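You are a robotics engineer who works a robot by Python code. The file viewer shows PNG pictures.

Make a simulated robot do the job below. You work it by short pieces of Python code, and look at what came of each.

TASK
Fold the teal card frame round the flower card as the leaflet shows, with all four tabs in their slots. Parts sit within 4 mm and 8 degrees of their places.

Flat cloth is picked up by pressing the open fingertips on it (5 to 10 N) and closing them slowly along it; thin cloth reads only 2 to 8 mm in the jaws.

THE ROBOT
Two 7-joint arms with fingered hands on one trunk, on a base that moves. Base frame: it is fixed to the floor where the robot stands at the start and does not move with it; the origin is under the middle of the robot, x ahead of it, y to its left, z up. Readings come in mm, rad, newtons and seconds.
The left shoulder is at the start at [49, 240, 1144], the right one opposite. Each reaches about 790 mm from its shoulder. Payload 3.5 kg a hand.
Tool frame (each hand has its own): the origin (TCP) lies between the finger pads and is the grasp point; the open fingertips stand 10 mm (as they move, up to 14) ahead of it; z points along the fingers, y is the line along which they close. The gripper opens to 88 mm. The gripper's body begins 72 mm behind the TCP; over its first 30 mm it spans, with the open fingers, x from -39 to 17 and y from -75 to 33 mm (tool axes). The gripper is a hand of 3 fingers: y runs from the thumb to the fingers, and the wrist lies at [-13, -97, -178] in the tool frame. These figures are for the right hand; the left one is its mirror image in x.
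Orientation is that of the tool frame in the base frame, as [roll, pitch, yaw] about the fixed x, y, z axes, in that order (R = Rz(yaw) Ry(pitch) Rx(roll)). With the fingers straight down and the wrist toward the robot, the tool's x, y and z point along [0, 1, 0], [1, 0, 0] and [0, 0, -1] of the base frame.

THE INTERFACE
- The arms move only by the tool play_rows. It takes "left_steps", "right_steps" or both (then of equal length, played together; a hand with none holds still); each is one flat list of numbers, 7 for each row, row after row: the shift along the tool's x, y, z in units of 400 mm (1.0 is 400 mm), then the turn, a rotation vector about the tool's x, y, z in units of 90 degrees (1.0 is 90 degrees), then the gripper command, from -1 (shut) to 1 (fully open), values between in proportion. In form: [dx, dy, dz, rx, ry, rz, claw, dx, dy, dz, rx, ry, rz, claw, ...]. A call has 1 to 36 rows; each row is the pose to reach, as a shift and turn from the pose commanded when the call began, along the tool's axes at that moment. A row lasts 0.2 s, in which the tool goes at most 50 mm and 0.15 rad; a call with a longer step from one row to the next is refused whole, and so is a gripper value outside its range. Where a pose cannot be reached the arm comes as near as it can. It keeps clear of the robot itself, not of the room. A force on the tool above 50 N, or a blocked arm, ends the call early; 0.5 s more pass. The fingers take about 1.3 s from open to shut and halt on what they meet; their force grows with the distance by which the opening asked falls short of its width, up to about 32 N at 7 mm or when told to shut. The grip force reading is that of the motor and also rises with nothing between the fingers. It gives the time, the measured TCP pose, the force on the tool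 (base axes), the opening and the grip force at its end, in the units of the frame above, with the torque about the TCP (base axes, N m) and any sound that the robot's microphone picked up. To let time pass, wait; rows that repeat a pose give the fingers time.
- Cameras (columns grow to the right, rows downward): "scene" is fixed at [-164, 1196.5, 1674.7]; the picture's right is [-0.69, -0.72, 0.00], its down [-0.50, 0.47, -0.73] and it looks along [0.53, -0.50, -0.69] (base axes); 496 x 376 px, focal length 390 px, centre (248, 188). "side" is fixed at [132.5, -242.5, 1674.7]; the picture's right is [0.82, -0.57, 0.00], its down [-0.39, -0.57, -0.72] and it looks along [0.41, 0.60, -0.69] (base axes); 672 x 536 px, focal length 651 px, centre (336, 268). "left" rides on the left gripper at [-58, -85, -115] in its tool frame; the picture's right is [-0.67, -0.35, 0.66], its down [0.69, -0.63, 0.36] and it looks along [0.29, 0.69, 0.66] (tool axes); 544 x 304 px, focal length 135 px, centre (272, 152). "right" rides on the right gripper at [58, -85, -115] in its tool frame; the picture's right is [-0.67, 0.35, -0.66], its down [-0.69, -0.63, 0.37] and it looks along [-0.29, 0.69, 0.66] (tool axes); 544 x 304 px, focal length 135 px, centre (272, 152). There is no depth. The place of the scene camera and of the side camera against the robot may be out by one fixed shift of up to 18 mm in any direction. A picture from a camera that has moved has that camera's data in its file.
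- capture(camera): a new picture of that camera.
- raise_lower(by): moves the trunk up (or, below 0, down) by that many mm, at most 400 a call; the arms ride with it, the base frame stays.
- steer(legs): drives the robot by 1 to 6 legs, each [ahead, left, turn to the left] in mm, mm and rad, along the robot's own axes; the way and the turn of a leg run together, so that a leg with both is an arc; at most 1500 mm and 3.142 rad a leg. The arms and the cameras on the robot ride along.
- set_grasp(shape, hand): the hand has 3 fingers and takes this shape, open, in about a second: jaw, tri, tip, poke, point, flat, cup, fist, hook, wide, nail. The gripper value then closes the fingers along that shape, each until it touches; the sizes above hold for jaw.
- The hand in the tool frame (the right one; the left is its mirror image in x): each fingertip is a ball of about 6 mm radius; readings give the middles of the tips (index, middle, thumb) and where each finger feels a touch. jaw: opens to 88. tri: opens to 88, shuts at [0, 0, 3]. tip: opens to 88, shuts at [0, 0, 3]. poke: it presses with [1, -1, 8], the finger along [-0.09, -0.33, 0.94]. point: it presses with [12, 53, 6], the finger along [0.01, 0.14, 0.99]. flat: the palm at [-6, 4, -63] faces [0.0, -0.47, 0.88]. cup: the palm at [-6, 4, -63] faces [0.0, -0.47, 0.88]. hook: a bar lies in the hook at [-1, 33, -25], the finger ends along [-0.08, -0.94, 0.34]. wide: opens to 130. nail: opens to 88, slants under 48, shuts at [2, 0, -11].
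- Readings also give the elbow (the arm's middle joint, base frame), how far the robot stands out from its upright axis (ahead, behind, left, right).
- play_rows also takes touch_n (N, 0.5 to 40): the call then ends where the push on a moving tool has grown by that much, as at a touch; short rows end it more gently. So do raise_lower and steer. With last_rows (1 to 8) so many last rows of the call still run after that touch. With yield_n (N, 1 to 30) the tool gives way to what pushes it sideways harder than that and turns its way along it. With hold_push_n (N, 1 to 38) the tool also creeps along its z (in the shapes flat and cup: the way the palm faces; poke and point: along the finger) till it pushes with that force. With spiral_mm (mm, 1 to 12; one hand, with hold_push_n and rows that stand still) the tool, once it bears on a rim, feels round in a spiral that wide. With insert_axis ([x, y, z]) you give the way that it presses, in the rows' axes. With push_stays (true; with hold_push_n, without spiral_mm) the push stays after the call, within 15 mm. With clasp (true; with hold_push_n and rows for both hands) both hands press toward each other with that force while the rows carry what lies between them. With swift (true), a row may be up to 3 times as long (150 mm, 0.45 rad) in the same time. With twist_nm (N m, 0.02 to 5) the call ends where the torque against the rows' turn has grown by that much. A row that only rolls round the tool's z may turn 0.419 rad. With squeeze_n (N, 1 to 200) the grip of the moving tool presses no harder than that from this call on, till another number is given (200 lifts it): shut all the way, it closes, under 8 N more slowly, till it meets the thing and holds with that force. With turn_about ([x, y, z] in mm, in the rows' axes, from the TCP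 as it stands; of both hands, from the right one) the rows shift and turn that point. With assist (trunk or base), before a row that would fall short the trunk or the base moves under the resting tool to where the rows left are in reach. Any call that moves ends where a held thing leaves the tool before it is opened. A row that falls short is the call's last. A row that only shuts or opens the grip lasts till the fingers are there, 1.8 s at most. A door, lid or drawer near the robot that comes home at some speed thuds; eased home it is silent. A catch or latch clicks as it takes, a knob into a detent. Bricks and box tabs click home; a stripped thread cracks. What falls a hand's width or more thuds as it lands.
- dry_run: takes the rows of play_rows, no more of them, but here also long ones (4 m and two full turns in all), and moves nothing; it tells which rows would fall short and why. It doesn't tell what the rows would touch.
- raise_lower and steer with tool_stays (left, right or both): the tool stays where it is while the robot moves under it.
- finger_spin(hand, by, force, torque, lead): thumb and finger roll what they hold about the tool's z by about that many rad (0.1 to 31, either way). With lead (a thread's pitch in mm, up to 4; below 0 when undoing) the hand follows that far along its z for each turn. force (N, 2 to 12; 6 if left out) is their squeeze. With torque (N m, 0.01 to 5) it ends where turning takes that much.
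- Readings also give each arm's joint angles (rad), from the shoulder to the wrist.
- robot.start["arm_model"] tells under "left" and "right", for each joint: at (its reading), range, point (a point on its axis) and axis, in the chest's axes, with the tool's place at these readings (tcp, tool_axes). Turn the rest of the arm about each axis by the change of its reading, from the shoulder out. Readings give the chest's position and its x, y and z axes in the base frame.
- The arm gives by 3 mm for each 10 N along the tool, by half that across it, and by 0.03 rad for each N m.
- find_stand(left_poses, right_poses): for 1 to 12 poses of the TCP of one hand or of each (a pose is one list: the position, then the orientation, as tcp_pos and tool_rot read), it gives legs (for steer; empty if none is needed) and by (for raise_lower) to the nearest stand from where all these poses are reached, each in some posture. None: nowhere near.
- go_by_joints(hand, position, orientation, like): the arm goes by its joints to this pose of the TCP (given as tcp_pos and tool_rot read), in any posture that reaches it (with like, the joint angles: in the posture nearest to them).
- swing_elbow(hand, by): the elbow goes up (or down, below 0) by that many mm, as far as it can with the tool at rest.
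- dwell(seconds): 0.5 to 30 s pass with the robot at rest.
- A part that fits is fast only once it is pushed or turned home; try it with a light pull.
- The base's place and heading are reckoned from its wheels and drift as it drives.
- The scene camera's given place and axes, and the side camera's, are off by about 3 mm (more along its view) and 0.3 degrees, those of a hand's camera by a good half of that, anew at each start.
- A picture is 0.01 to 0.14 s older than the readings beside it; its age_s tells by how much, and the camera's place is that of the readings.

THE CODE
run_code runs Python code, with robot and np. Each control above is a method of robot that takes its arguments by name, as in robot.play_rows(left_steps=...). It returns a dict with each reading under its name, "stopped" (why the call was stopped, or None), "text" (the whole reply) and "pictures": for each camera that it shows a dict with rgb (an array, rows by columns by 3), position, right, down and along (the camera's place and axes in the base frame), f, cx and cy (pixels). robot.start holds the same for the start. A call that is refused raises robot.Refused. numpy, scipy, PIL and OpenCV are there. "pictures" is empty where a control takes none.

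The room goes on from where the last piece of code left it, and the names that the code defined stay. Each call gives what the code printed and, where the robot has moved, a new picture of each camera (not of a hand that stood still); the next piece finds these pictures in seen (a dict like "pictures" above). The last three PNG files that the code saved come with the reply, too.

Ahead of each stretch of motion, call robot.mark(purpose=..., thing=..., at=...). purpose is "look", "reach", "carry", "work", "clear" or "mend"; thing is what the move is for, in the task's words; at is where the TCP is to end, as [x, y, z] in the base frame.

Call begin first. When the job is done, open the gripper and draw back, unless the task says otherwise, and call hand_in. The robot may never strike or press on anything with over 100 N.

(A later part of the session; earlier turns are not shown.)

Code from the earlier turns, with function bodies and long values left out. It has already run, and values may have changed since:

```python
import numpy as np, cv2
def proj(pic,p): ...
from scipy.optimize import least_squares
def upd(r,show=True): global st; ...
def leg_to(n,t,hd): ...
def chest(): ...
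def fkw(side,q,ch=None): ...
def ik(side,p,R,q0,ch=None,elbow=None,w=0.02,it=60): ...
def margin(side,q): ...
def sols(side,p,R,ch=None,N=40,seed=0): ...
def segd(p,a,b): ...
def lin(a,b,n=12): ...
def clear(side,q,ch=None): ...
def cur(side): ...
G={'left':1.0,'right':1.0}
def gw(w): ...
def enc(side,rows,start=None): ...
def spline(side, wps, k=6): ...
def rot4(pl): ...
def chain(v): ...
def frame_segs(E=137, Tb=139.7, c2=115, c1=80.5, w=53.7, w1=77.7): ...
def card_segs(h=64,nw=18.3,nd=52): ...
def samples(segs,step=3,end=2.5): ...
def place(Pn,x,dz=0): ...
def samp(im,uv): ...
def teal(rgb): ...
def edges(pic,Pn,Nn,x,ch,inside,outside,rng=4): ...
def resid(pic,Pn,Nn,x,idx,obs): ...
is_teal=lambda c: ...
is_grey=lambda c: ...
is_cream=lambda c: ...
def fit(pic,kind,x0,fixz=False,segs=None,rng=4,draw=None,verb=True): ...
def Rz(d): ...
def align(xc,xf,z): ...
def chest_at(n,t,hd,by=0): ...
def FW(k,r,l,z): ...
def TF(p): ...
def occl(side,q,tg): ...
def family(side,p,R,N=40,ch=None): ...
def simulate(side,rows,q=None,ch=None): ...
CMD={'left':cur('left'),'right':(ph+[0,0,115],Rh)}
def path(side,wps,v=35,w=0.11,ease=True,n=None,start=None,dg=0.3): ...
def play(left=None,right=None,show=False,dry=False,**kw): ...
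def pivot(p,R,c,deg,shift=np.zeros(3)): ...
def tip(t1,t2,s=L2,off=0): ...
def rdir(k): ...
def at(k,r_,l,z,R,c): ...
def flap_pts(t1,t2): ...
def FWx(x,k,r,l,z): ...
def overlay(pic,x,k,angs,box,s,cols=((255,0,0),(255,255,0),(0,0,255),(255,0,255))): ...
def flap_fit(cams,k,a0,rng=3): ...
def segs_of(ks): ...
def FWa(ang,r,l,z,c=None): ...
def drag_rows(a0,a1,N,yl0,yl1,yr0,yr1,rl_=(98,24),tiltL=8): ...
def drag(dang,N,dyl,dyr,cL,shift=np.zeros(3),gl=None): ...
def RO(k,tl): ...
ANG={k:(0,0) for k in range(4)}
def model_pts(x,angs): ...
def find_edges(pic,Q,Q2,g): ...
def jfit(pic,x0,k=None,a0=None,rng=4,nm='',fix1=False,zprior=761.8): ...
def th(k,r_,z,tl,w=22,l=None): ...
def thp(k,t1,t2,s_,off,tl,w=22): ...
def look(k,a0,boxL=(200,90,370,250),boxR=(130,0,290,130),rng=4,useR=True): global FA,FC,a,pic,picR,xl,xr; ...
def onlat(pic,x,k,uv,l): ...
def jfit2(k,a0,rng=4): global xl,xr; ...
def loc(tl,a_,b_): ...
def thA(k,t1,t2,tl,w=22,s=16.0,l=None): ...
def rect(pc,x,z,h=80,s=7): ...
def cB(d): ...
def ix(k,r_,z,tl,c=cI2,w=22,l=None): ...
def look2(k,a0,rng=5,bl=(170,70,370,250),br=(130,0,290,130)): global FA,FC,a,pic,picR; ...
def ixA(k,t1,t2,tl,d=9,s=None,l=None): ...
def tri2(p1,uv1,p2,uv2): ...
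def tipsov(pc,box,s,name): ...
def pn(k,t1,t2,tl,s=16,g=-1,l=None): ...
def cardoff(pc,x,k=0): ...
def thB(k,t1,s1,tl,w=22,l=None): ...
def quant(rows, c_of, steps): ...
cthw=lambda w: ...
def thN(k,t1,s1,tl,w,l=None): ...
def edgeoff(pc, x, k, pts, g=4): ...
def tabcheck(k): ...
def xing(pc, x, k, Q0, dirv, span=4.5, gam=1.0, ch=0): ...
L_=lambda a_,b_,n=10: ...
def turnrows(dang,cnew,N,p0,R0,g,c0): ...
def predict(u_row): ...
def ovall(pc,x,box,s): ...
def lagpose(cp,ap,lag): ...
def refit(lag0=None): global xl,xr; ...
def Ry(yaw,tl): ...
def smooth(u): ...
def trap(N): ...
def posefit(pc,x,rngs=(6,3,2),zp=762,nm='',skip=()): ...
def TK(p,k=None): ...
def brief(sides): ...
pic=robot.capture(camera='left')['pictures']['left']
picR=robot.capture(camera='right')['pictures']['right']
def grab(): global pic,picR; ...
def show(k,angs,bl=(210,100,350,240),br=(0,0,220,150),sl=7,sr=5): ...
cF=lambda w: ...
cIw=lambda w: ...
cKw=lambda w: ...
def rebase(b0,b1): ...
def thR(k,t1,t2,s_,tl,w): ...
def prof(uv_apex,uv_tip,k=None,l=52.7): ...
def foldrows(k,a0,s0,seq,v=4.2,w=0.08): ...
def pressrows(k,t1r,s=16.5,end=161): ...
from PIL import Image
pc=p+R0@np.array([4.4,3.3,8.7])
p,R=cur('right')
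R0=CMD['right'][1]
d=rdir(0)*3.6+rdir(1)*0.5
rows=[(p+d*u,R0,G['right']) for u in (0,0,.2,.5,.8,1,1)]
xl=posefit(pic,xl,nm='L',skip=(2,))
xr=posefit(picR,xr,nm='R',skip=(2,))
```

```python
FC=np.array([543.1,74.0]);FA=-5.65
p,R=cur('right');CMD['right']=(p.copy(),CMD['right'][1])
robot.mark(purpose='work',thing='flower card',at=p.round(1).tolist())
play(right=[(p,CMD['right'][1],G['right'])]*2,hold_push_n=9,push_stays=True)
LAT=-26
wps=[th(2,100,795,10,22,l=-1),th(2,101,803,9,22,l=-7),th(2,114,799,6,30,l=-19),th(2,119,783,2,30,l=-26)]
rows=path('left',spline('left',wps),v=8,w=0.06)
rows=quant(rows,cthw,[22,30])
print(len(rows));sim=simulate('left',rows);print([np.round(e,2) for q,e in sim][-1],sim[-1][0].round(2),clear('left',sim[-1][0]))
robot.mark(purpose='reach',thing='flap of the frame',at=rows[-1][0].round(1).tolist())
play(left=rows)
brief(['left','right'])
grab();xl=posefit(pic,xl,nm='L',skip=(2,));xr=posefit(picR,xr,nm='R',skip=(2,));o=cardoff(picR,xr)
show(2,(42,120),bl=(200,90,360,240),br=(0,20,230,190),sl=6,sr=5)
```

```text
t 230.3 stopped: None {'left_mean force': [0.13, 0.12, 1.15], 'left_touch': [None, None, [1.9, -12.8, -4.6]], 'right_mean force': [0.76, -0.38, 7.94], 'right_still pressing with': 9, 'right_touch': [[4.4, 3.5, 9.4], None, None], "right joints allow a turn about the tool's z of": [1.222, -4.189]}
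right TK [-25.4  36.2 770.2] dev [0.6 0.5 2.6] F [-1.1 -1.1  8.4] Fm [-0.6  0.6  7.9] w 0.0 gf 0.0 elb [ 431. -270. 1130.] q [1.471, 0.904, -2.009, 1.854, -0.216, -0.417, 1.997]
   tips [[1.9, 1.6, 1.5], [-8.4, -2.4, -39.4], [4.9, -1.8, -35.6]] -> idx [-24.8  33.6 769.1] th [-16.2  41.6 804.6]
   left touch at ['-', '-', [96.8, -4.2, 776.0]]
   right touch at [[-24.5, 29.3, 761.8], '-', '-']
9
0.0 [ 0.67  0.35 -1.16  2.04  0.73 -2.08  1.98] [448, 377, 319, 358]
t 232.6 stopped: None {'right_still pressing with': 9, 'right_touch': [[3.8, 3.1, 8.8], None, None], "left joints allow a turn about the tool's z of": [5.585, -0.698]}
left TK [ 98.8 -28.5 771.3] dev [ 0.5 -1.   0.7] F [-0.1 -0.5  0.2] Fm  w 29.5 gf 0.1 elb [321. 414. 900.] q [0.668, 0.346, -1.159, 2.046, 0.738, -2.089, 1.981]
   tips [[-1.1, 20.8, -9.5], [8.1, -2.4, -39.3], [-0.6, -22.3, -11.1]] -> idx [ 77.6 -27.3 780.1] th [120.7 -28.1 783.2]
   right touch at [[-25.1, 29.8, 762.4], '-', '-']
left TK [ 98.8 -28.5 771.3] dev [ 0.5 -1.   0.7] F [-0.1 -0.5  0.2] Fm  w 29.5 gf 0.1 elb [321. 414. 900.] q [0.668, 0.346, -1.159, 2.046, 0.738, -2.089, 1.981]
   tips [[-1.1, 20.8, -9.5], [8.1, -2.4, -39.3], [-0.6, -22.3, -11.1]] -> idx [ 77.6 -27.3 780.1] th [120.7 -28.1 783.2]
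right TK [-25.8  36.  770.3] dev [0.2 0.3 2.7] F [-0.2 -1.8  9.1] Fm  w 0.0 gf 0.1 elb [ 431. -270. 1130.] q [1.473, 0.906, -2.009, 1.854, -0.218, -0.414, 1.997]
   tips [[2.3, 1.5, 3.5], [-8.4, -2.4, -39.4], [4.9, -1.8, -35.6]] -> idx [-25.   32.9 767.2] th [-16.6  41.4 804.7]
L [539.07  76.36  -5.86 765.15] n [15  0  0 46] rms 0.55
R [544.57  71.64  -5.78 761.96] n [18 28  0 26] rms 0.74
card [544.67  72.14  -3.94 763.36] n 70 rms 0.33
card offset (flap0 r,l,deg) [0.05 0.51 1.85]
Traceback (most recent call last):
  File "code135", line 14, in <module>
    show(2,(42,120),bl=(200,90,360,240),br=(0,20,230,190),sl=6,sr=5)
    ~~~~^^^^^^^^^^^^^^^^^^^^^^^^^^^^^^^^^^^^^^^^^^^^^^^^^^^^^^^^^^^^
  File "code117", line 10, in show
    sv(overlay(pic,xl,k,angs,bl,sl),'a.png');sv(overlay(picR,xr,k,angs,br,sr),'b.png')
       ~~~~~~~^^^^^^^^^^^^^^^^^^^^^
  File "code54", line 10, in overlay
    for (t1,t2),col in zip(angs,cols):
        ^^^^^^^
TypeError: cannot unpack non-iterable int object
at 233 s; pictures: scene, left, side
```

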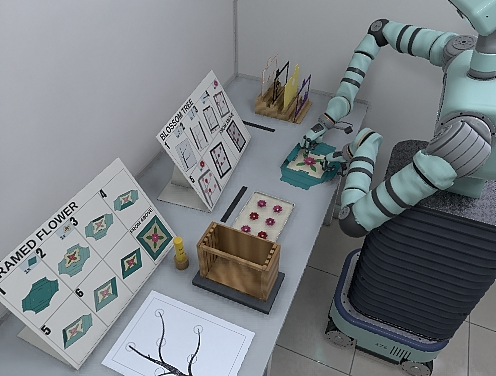

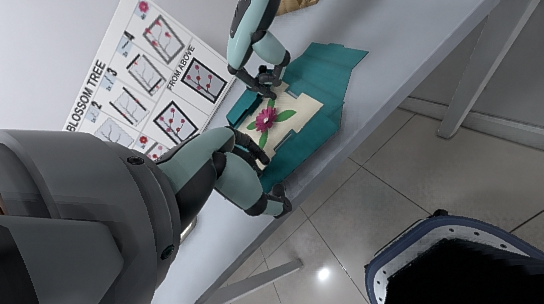

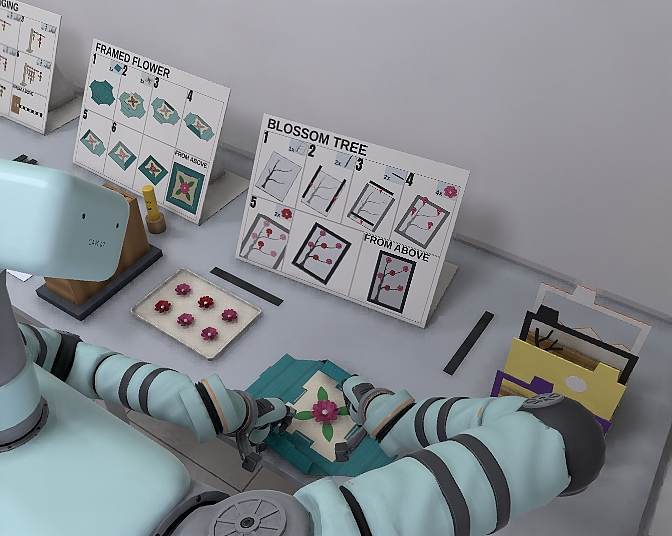

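```python
xl=posefit(pic,[543,74.3,-5.67,761.8],rngs=(3,2),nm='L',skip=(2,))
show(2,[(36,120),(42,120)],bl=(200,30,380,240),br=(0,20,230,190),sl=6,sr=6)
```

```text
L [538.8   76.59  -5.83 765.37] n [14  0  0 46] rms 0.48
at 233 s; pictures: a.png, b.png
```

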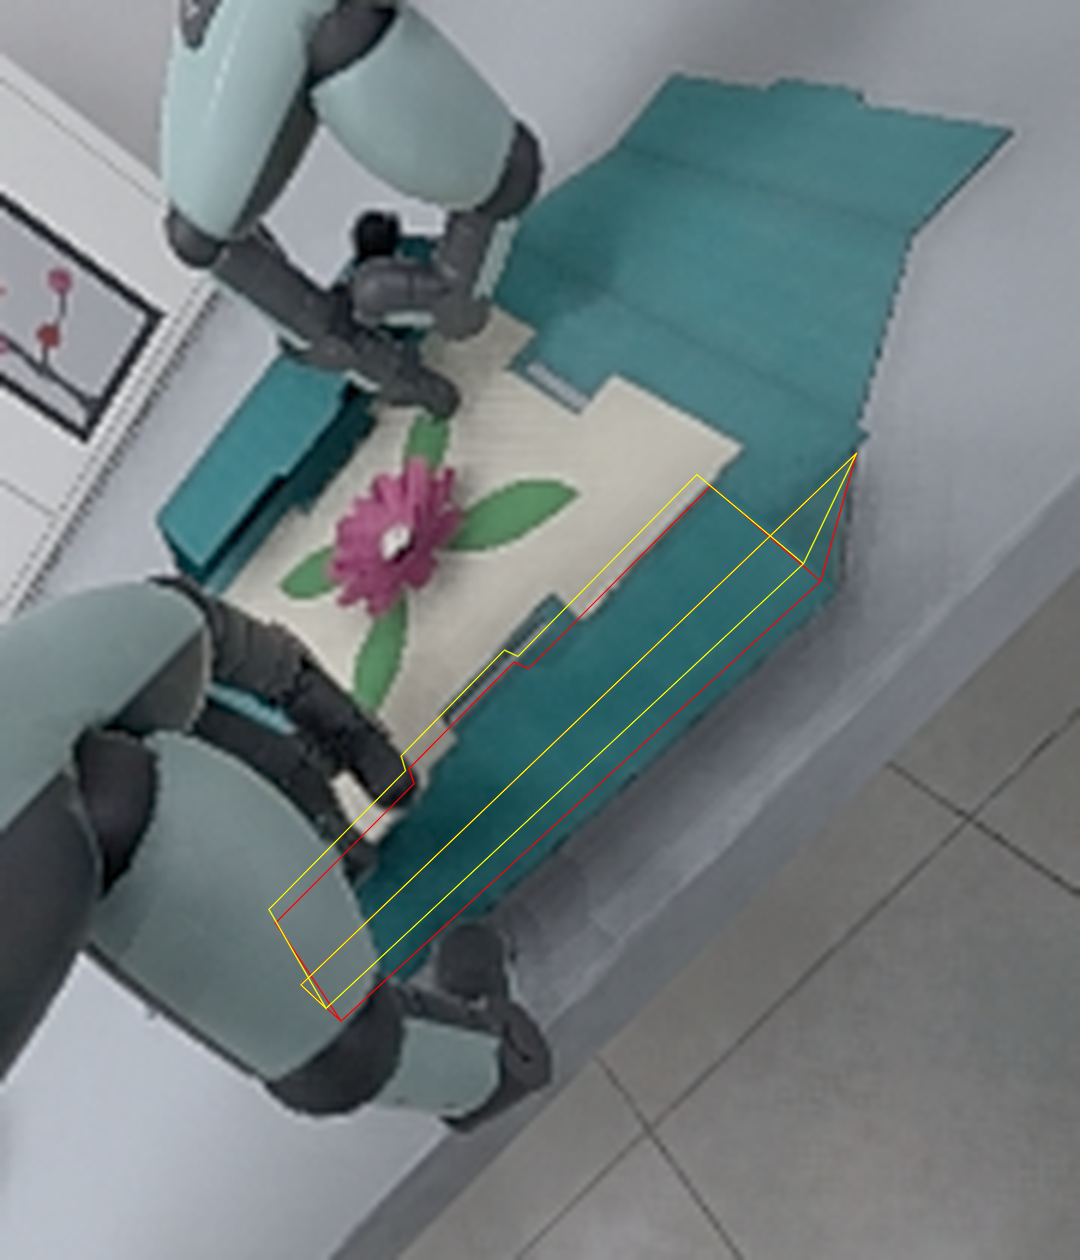

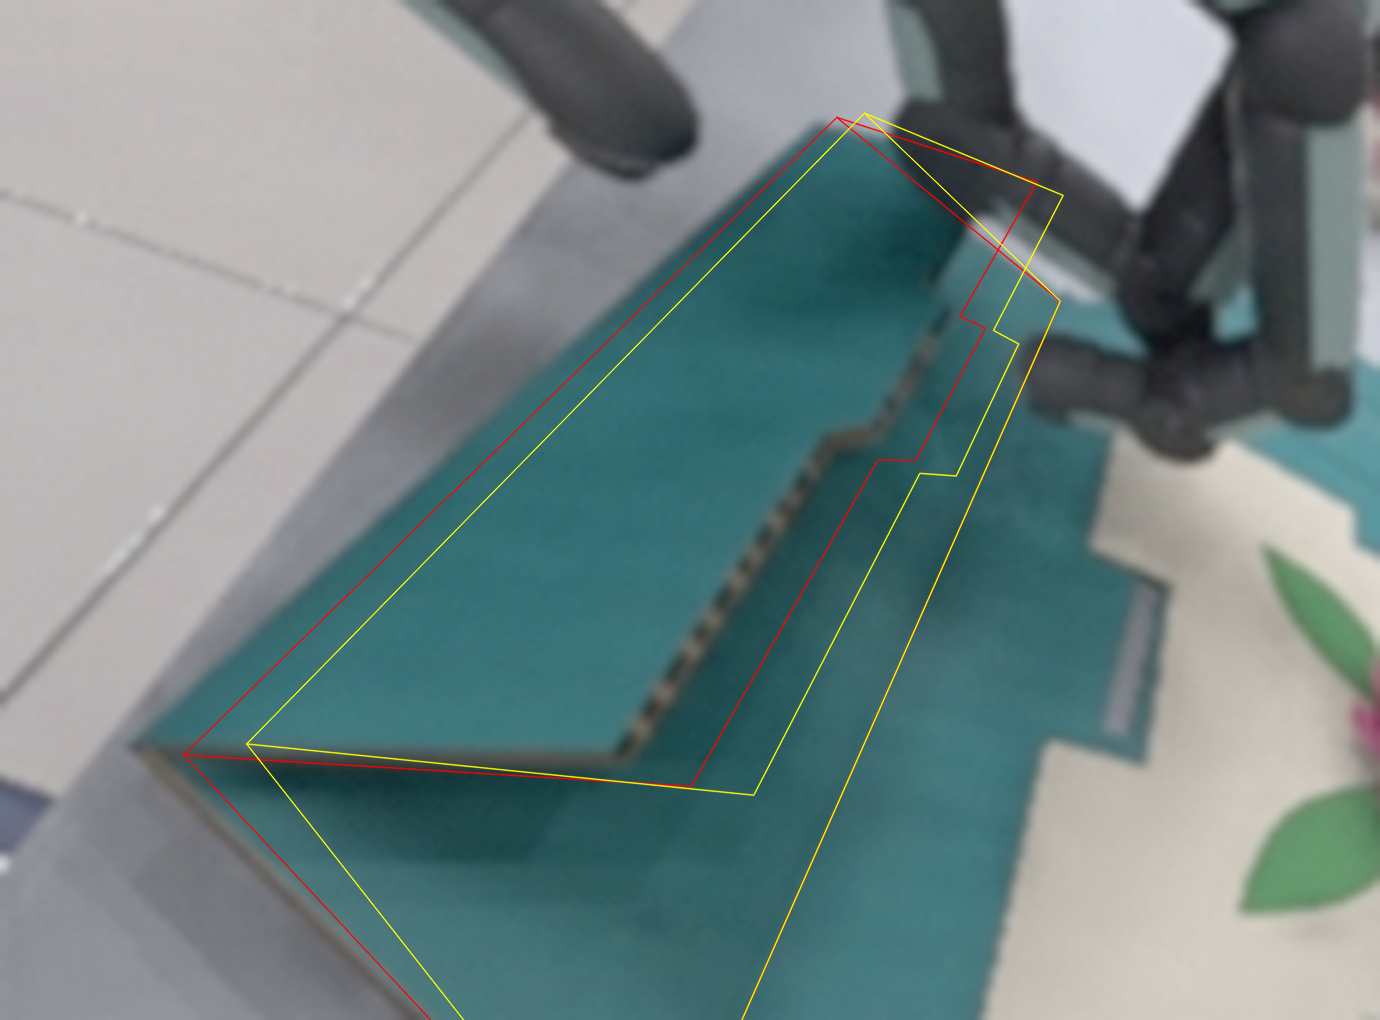

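```python
def posefz(pc,x,z,rngs=(4,3,2),nm='',skip=()):
    x=np.array(x,float);x[3]=z
    for rg in rngs:
        Q,Q2,kk=model_pts(x,ANG);idx,ob,nr=find_edges(pc,Q,Q2,rg);m=~np.isin(kk[idx],skip);idx=idx[m];ob=ob[m]
        fn=lambda v:((proj(pc,model_pts(np.r_[v,z],ANG)[0][idx])-ob)*nr[idx]).sum(1)
        x[:3]=least_squares(fn,x[:3],loss='soft_l1',f_scale=.4,max_nfev=12).x
    print(nm,x,'n',np.bincount(kk[idx],minlength=4),'rms',fn(x[:3]).std().round(2));return x
xl=posefz(pic,[543,74.3,-5.67,761.8],761.75,nm='L',skip=(2,))
xr=posefz(picR,xr,761.3,nm='R',skip=(2,))
show(2,[(31,118),(35,118)],bl=(200,30,380,240),br=(0,20,230,190),sl=6,sr=6)
```

```text
L [542.56  73.28  -5.67 761.75] n [21  0  0 46] rms 1.18
R [544.8   71.35  -5.72 761.3 ] n [18 28  0 26] rms 0.71
at 233 s; pictures: a.png, b.png
```

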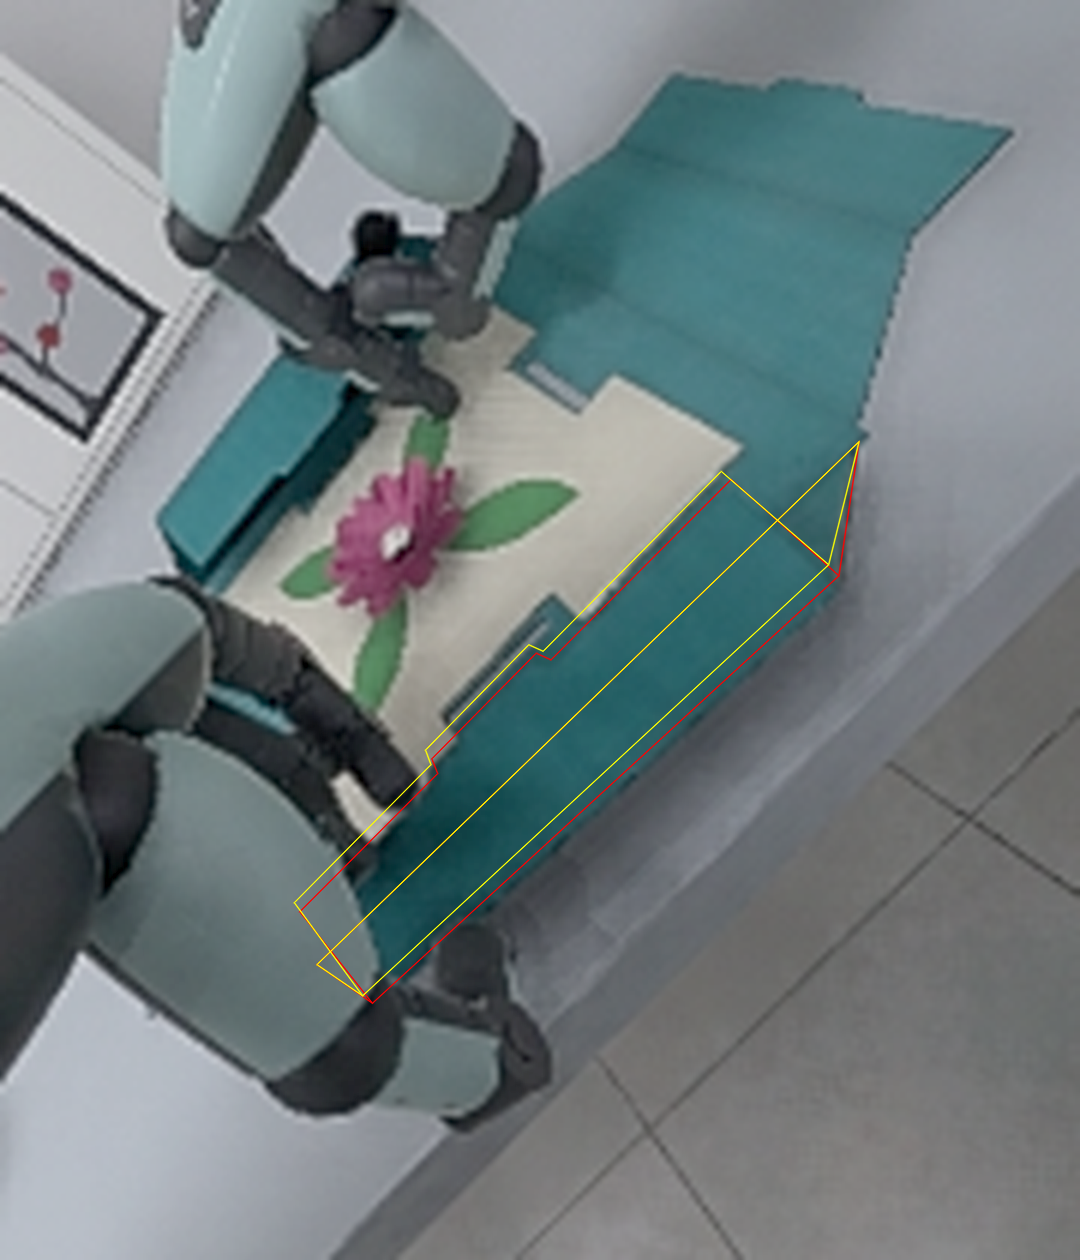

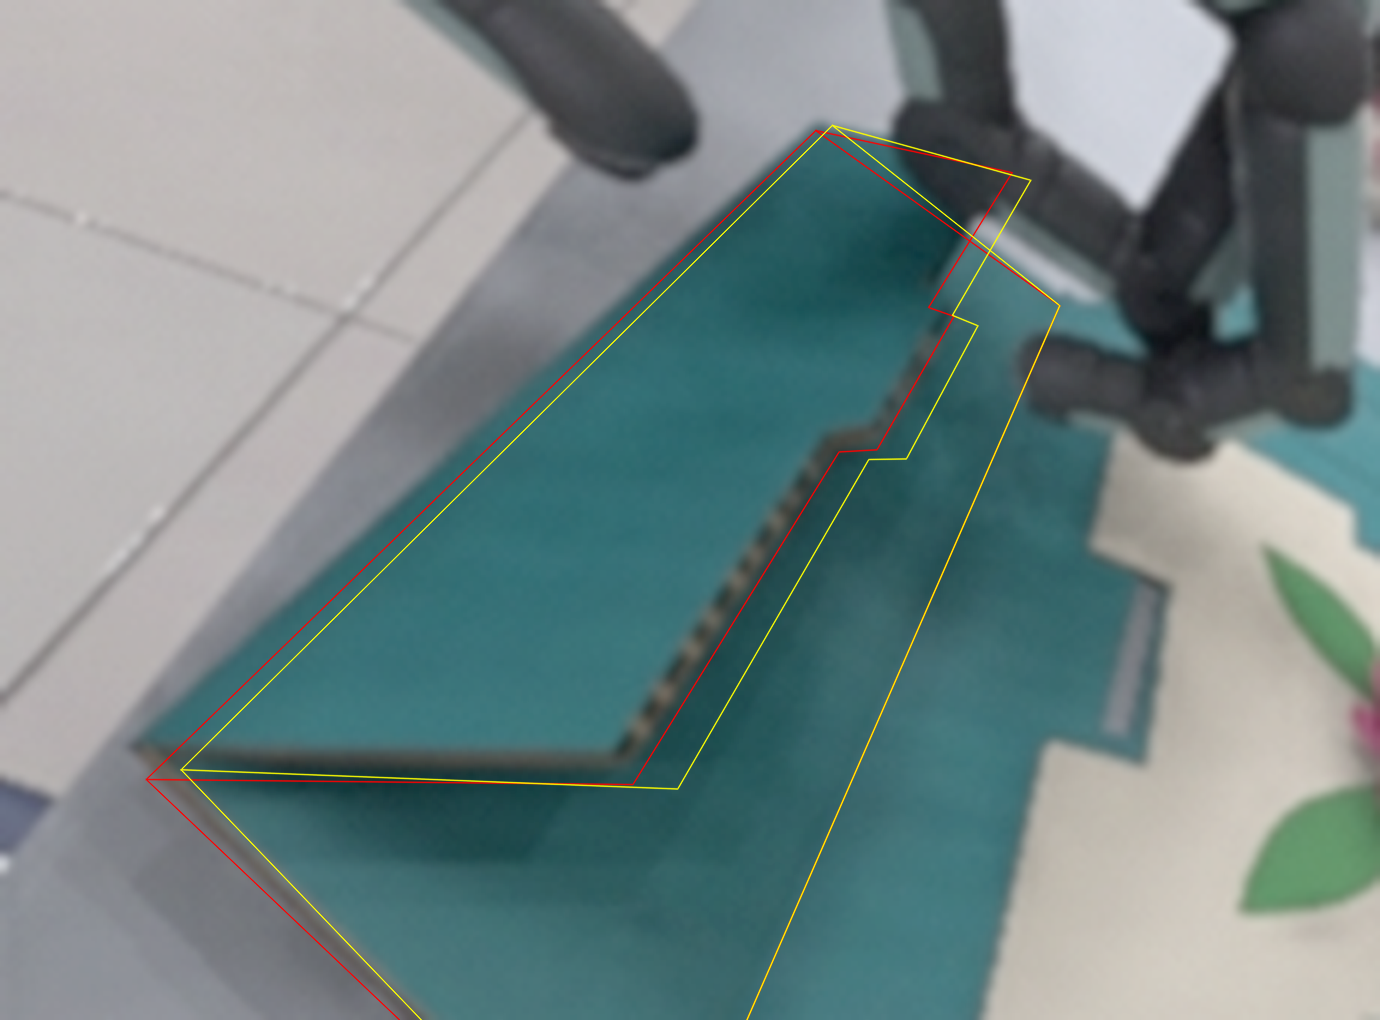

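```python
seq=[(33,31.5,-1,30),(45,30.5,-3,30),(58,29.3,-3,26),(72,28,-1,26),(86,27,2,22),(100,26,5,22),(112,25.5,7,22),(122,25.5,8,22)]
wps=[th(2,117.5,776,1.5,30),th(2,113,771.8,0.5,30)]+[thB(2,*s_)[0] for s_ in seq]
rows=quant(path('left',wps,v=4.6,w=0.06),cthw,[30,26,22])
print(len(rows));sim=simulate('left',rows);print(max(e for q,e in sim),sim[-1][0].round(2))
robot.mark(purpose='work',thing='flap of the frame',at=rows[-1][0].round(1).tolist())
play(left=rows)
brief(['left','right'])
grab();xl=posefit(pic,xl,nm='L',skip=(2,));xr=posefit(picR,xr,nm='R',skip=(2,));o=cardoff(picR,xr)
show(2,[(118,120),(124,120)],bl=(200,30,380,240),br=(60,30,290,220),sl=6,sr=6)
```

```text
14
0.042765111928142654 [ 0.77  0.33 -1.06  1.88  0.9  -2.01  1.88]
t 235.9 stopped: None {'left_touch': [None, None, [1.7, -13.7, -3.9]], 'right_still pressing with': 9, 'right_touch': [[4.9, 3.0, 7.8], None, None], "left joints allow a turn about the tool's z of": [4.189, -0.698]}
left TK [ 57.1 -27.  771.5] dev [ 0.2  0.5 -0.6] F [ 1.8  0.2 -0.5] Fm  w 22.4 gf 0.1 elb [351. 403. 918.] q [0.764, 0.323, -1.061, 1.892, 0.897, -2.021, 1.881]
   tips [[-2.4, 17.4, -11.2], [7.3, -3.3, -39.1], [-1.5, -18.2, -11.1]] -> idx [ 38.4 -24.6 780.2] th [ 73.6 -25.6 785. ]
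   left touch at ['-', '-', [70.1, -28.8, 777.2]]
   right touch at [[-23.9, 30.1, 762.7], '-', '-']
left TK [ 57.1 -27.  771.5] dev [ 0.2  0.5 -0.6] F [ 1.8  0.2 -0.5] Fm  w 22.4 gf 0.1 elb [351. 403. 918.] q [0.764, 0.323, -1.061, 1.892, 0.897, -2.021, 1.881]
   tips [[-2.4, 17.4, -11.2], [7.3, -3.3, -39.1], [-1.5, -18.2, -11.1]] -> idx [ 38.4 -24.6 780.2] th [ 73.6 -25.6 785. ]
right TK [-25.7  36.6 769.7] dev [0.3 0.9 2.1] F [-2.4 -0.1  9.6] Fm  w 0.0 gf 0.0 elb [ 432. -269. 1128.] q [1.473, 0.906, -2.009, 1.855, -0.216, -0.417, 1.997]
   tips [[2.0, -0.4, 2.2], [-8.4, -2.4, -39.4], [5.2, -2.1, -35.3]] -> idx [-24.1  35.5 767.5] th [-16.1  42.  803.7]
L [543.04  74.22  -5.95 762.04] n [ 2 17  0 44] rms 0.53
R [541.55  72.17  -5.97 762.35] n [21 20  0 26] rms 0.77
card [540.76  72.26  -4.07 763.75] n 25 rms 0.35
card offset (flap0 r,l,deg) [-0.79  0.01  1.9 ]
at 236 s; pictures: scene, left, side, a.png, b.png
```

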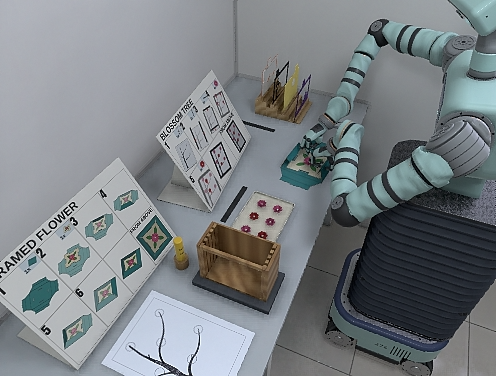

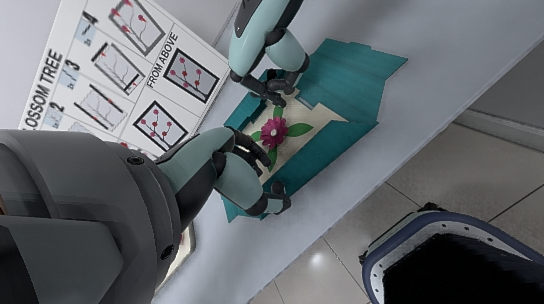

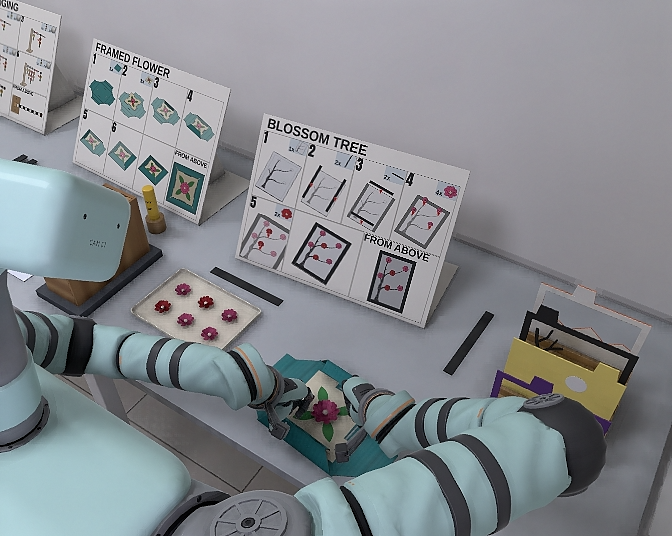

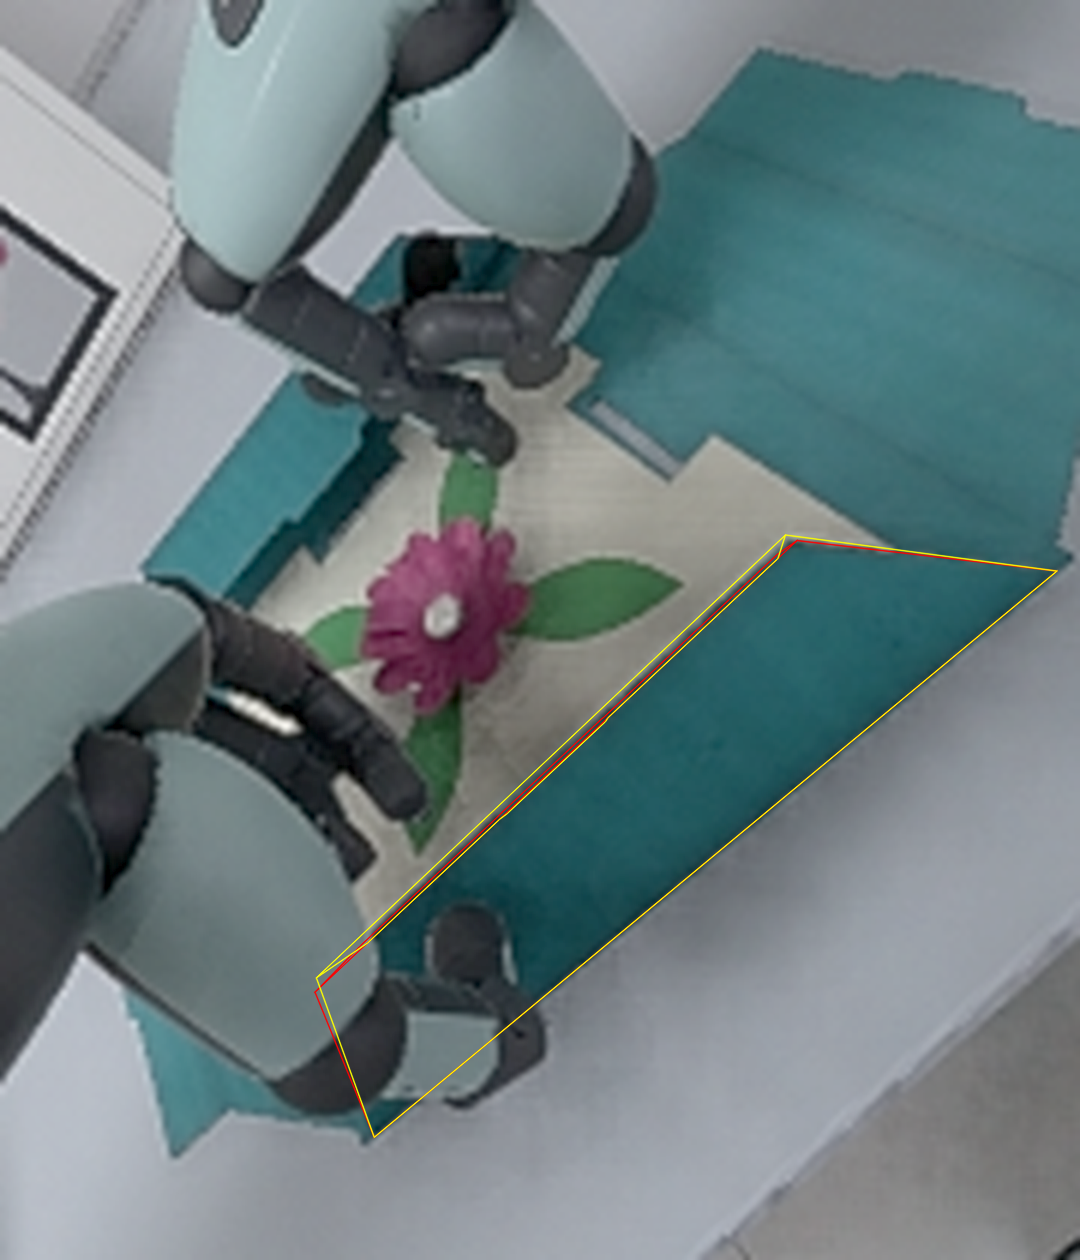

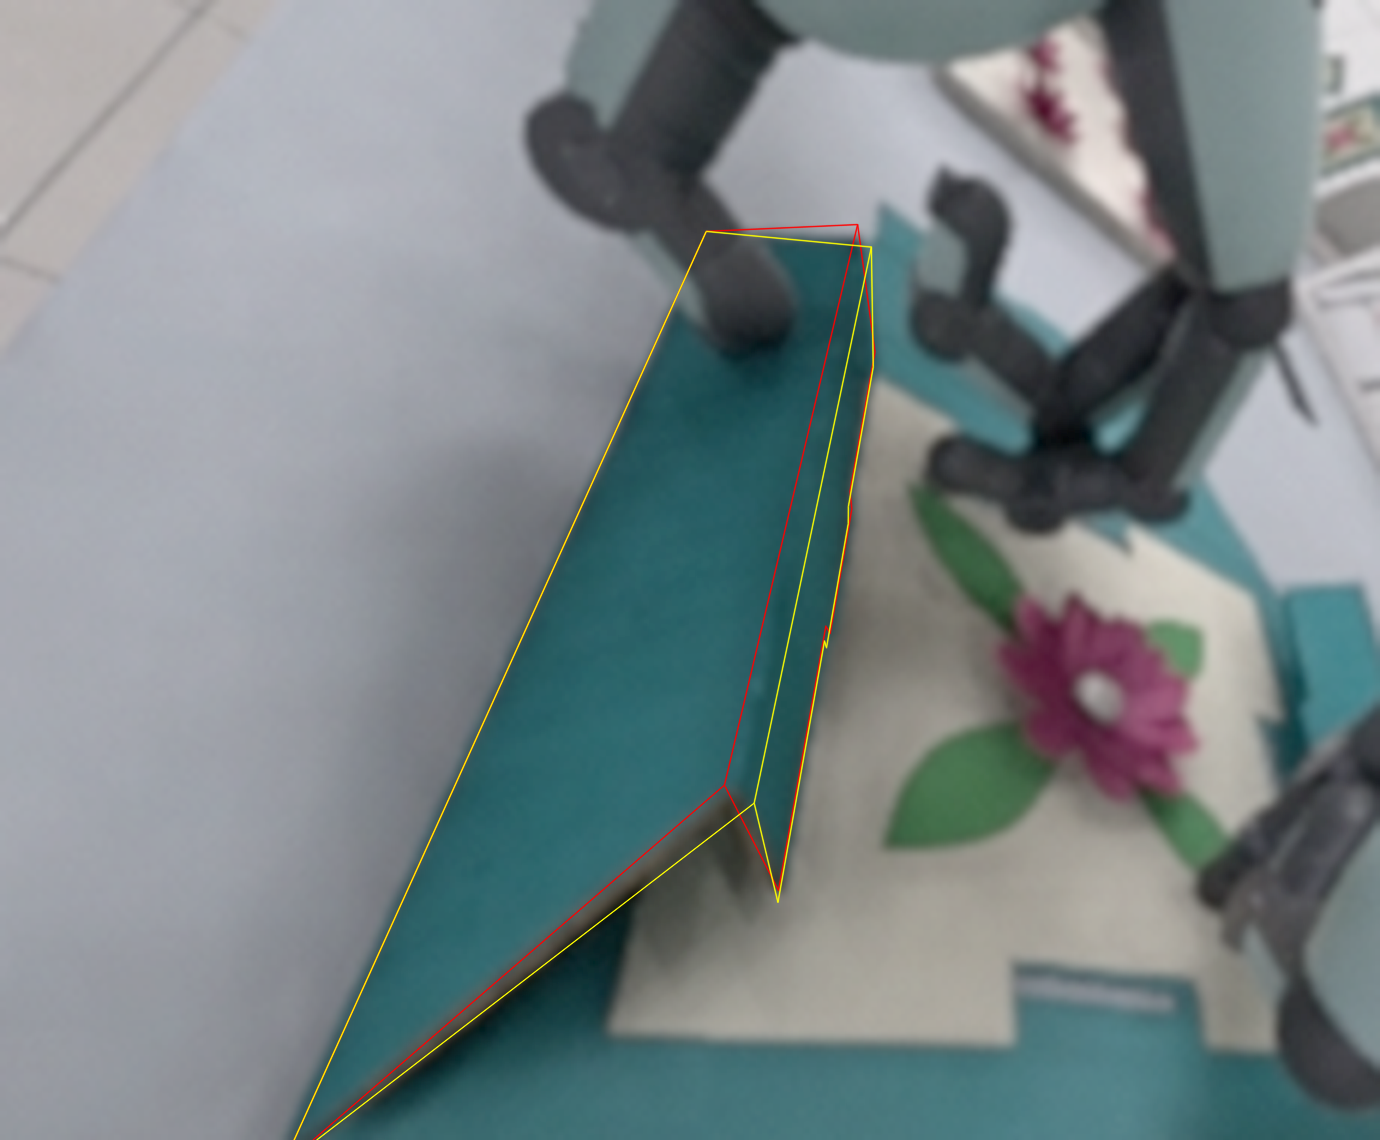

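```python
FC=np.array([543.2,74.0]);FA=-5.95
seq=[(124,21,9.5,17.5),(126.5,21.8,11,13.5),(129,22.6,12.5,10.2),(131,23.3,14,10.2)]
wps=[thN(2,*s_)[0] for s_ in seq]
for w_ in wps: print(TK(w_[0]).round(1),(w_[2]+1)*44)
rows=[]
for w_ in wps: rows+= [w_,w_]
robot.mark(purpose='work',thing='tab of the frame',at=rows[-1][0].round(1).tolist())
play(left=rows[:-1],squeeze_n=6)
brief(['left','right'])
grab();xl=posefit(pic,xl,nm='L',skip=(2,));xr=posefit(picR,xr,nm='R',skip=(2,));o=cardoff(picR,xr)
show(2,[(130,130),(136,137)],bl=(200,30,380,240),br=(60,30,290,220),sl=6,sr=6)
```

```text
[ 58.2 -27.5 772.2] 17.5
[ 59.  -27.5 772.4] 13.500000000000004
[ 59.5 -27.5 772.7] 10.2
[ 58.6 -27.5 772.6] 10.2
t 237.8 stopped: None {'left_touch': [None, None, [1.8, -6.2, -5.5]], 'right_still pressing with': 9, 'right_touch': [[4.2, 3.3, 8.7], None, None], "left joints allow a turn about the tool's z of": [4.189, -0.698]}
left TK [ 58.1 -27.  773.6] dev [-0.5  0.5  1. ] F [ 0.5 -1.4  1. ] Fm  w 9.9 gf 0.0 elb [355. 397. 920.] q [0.791, 0.311, -1.021, 1.848, 1.04, -2.058, 1.866]
   tips [[-1.7, 10.8, -11.2], [6.4, -3.0, -43.3], [-1.9, -10.4, -12.2]] -> idx [ 45.  -25.3 782. ] th [ 65.3 -25.2 787.9]
   left touch at ['-', '-', [62.8, -28.9, 780.4]]
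   right touch at [[-24.9, 29.8, 762.1], '-', '-']
left TK [ 58.1 -27.  773.6] dev [-0.5  0.5  1. ] F [ 0.5 -1.4  1. ] Fm  w 9.9 gf 0.0 elb [355. 397. 920.] q [0.791, 0.311, -1.021, 1.848, 1.04, -2.058, 1.866]
   tips [[-1.7, 10.8, -11.2], [6.4, -3.0, -43.3], [-1.9, -10.4, -12.2]] -> idx [ 45.  -25.3 782. ] th [ 65.3 -25.2 787.9]
right TK [-25.8  36.4 769.9] dev [0.3 0.8 2.3] F [-1.   0.8 10.7] Fm  w 0.0 gf 0.1 elb [ 432. -269. 1128.] q [1.471, 0.906, -2.009, 1.854, -0.216, -0.415, 1.995]
   tips [[2.0, -0.4, 2.2], [-8.4, -2.4, -39.4], [4.6, -1.9, -35.1]] -> idx [-24.2  35.3 767.7] th [-16.9  41.9 803.8]
L [542.26  72.8   -5.98 762.54] n [ 0 17  0 44] rms 0.24
R [541.82  71.65  -5.96 761.83] n [20 20  0 26] rms 0.73
card [541.03  72.31  -4.14 763.23] n 23 rms 0.11
card offset (flap0 r,l,deg) [-0.86  0.58  1.82]
at 238 s; pictures: scene, left, side, a.png, b.png
```

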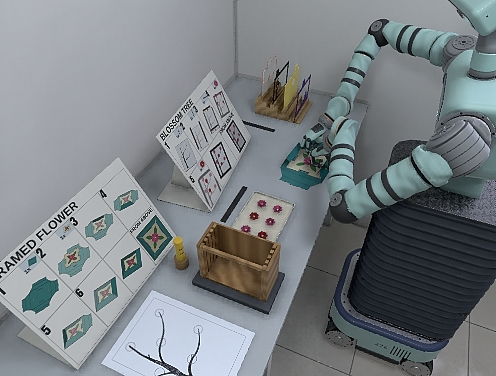

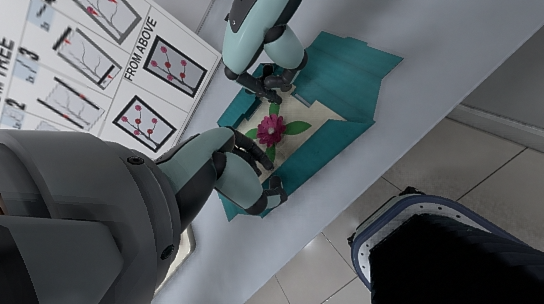

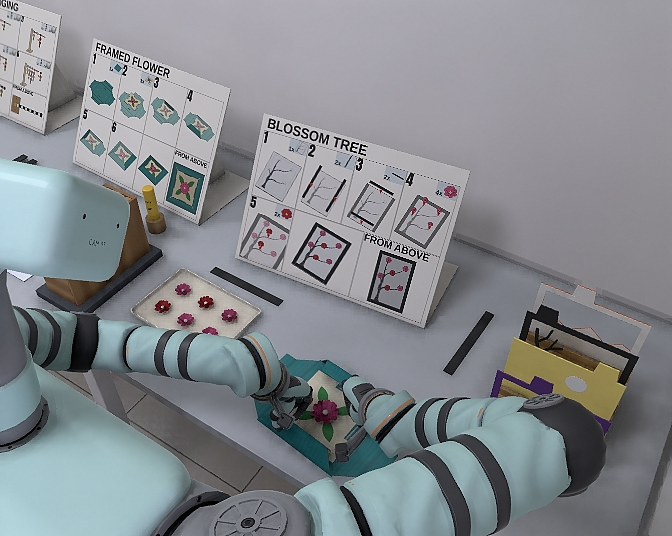

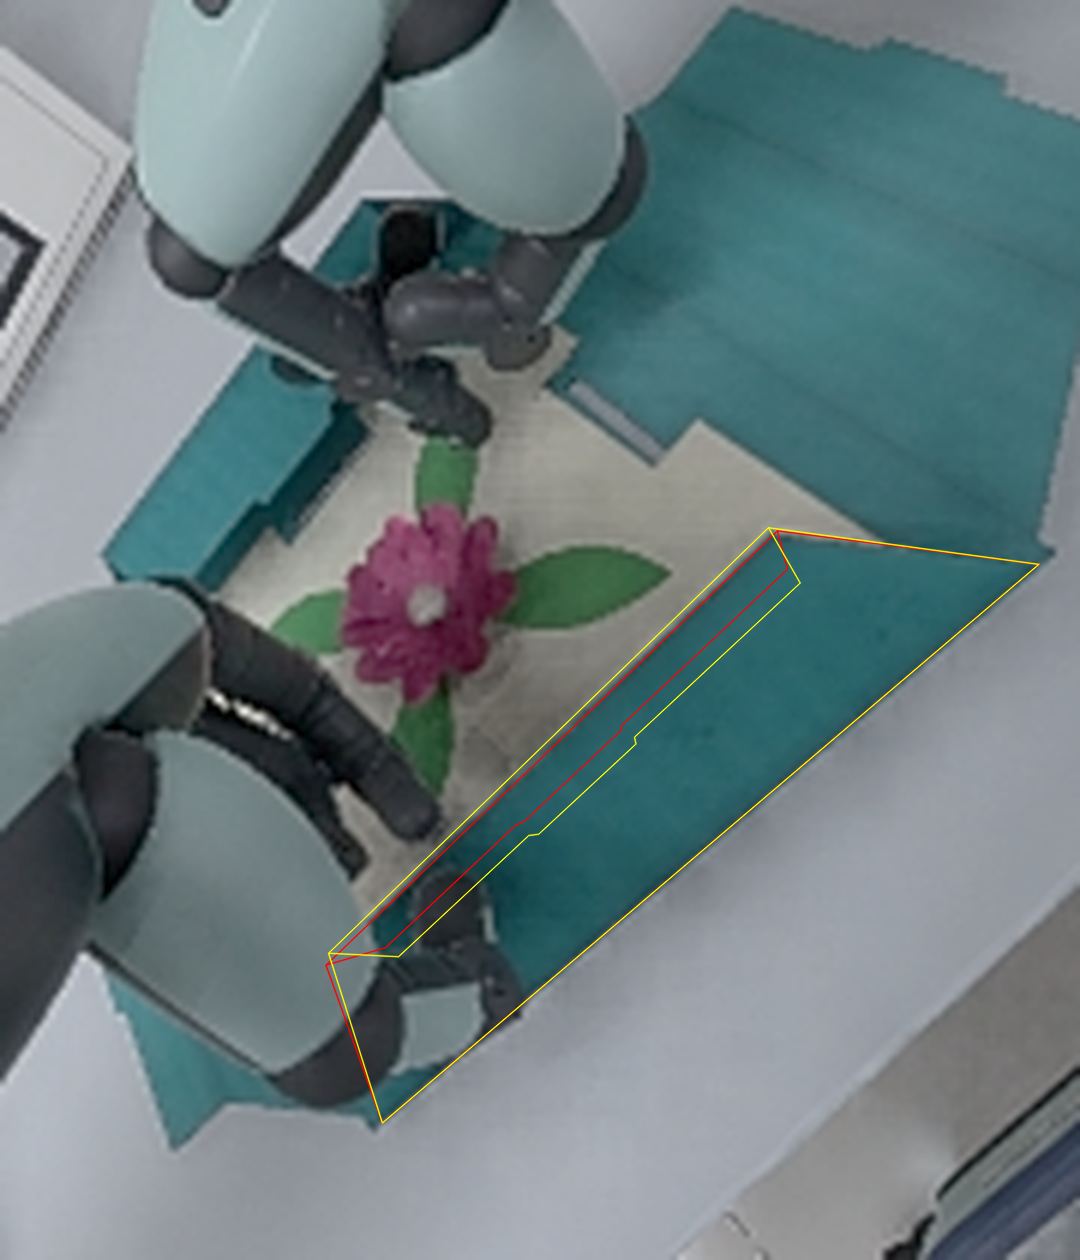

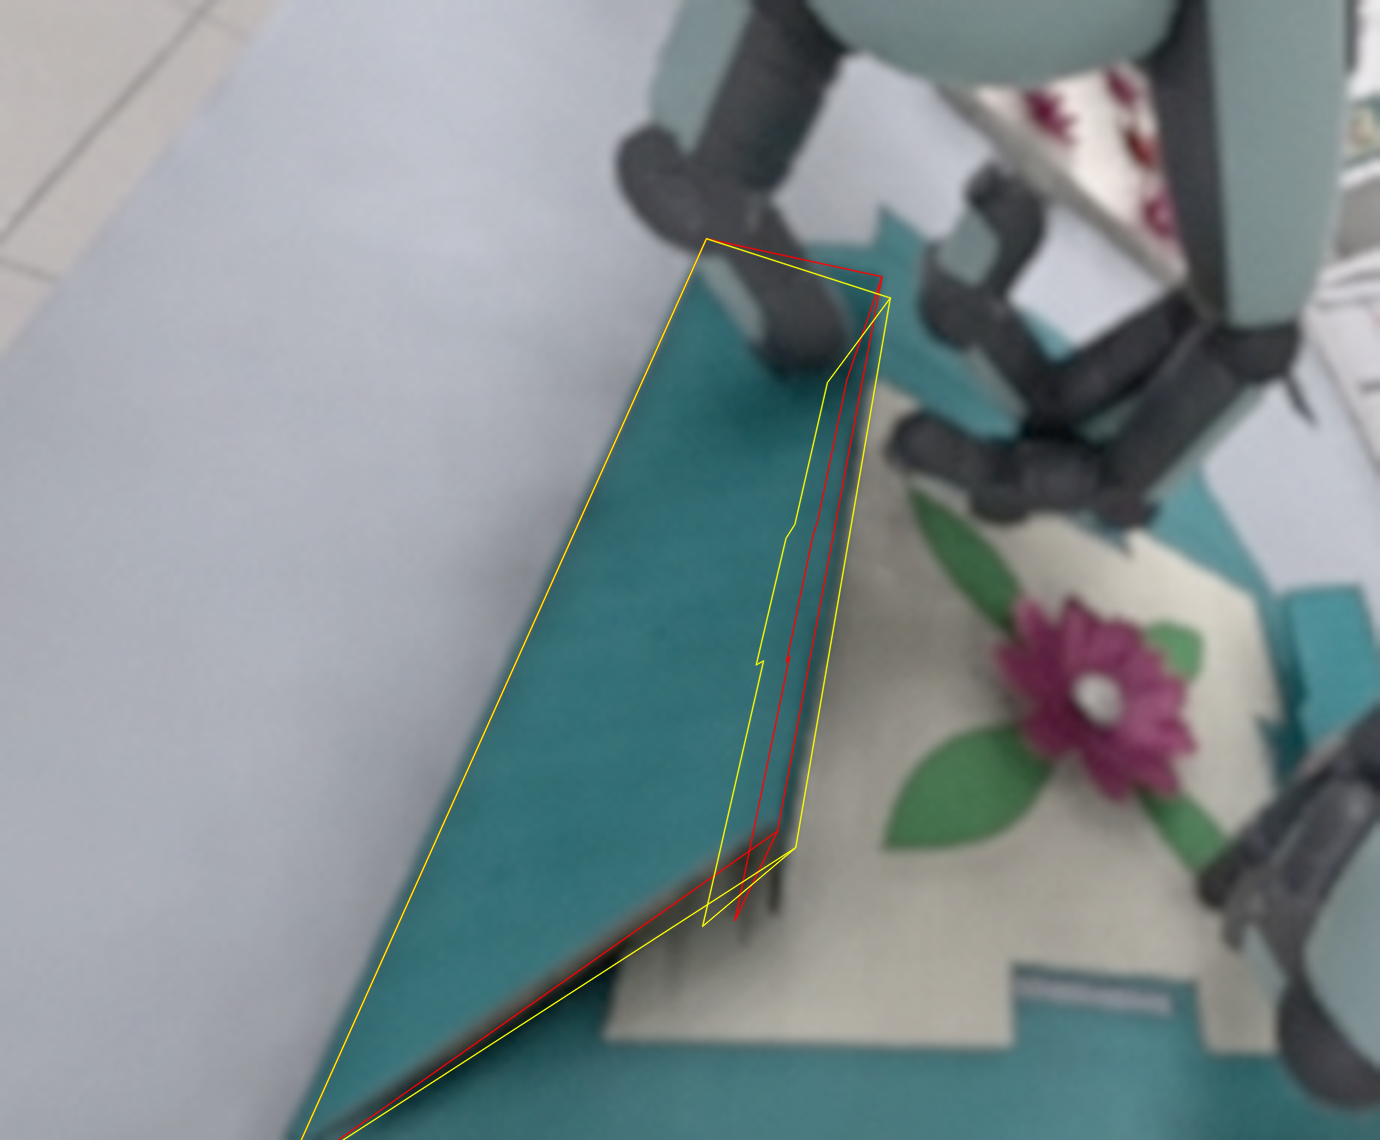

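```python
Rs=RO(2,14);LT=-27.5
def sweep(k,pts,l,n=2,g=None):
    g=G['left'] if g is None else g;Rs=RO(k,14);p0=CMD['left'][0];rows=[]
    for r_,z_ in pts:
        p1=FW(k,r_,l,z_)
        for i in range(n): rows.append((p0+(p1-p0)*(i+1)/n,Rs,g))
        p0=p1
    return rows
rows=sweep(2,[(58.7,768.8),(60.8,765.8),(62.8,764.3),(64.5,763.2)],LT)
robot.mark(purpose='work',thing='tab of the frame',at=rows[-1][0].round(1).tolist())
play(left=rows+rows[-1:])
brief(['left','right'])
grab();xl=posefit(pic,xl,nm='L',skip=(2,));xr=posefit(picR,xr,nm='R',skip=(2,));o=cardoff(picR,xr)
show(2,[(133,130),(136,137)],bl=(200,30,380,240),br=(60,30,290,220),sl=6,sr=6)
```

```text
t 240.2 stopped: None {'left_touch': [[0.9, 6.3, -7.7], None, [1.0, -6.6, -6.4]], 'right_still pressing with': 9, 'right_touch': [[4.5, 3.6, 8.8], None, None], "left joints allow a turn about the tool's z of": [3.84, -0.698], 'heard': 'click'}
left TK [ 63.8 -26.8 766.1] dev [-0.7  0.7  2.9] F [-1.5 -0.8  6. ] Fm  w 11.5 gf 5.2 elb [351. 399. 916.] q [0.775, 0.314, -1.035, 1.847, 1.012, -2.035, 1.861]
   tips [[-3.2, 9.6, -11.2], [7.5, -2.5, -46.7], [-2.4, -10.2, -12.7]] -> idx [ 51.9 -23.6 774.8] th [ 70.8 -24.5 780.8]
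   left touch at [[55.9, -27.7, 772.1], '-', [68.7, -27.8, 773.9]]
   right touch at [[-24.7, 30.3, 762.2], '-', '-']
left TK [ 63.8 -26.8 766.1] dev [-0.7  0.7  2.9] F [-1.5 -0.8  6. ] Fm  w 11.5 gf 5.2 elb [351. 399. 916.] q [0.775, 0.314, -1.035, 1.847, 1.012, -2.035, 1.861]
   tips [[-3.2, 9.6, -11.2], [7.5, -2.5, -46.7], [-2.4, -10.2, -12.7]] -> idx [ 51.9 -23.6 774.8] th [ 70.8 -24.5 780.8]
right TK [-25.8  37.3 770. ] dev [0.3 1.7 2.4] F [0.7 1.  9.9] Fm  w 0.0 gf 0.1 elb [ 433. -271. 1128.] q [1.471, 0.906, -2.007, 1.855, -0.213, -0.415, 1.991]
   tips [[1.7, 1.0, 3.7], [-8.4, -2.4, -39.4], [4.6, -1.9, -35.1]] -> idx [-25.2  34.9 766.6] th [-16.9  42.9 803.9]
L [542.36  73.92  -6.01 762.29] n [ 3 17  0 44] rms 0.59
R [544.63  70.63  -5.9  761.76] n [19 24  0 27] rms 0.73
card [543.78  71.27  -4.   763.16] n 22 rms 0.17
card offset (flap0 r,l,deg) [-0.91  0.54  1.9 ]
at 240 s; pictures: scene, left, side, a.png, b.png
```

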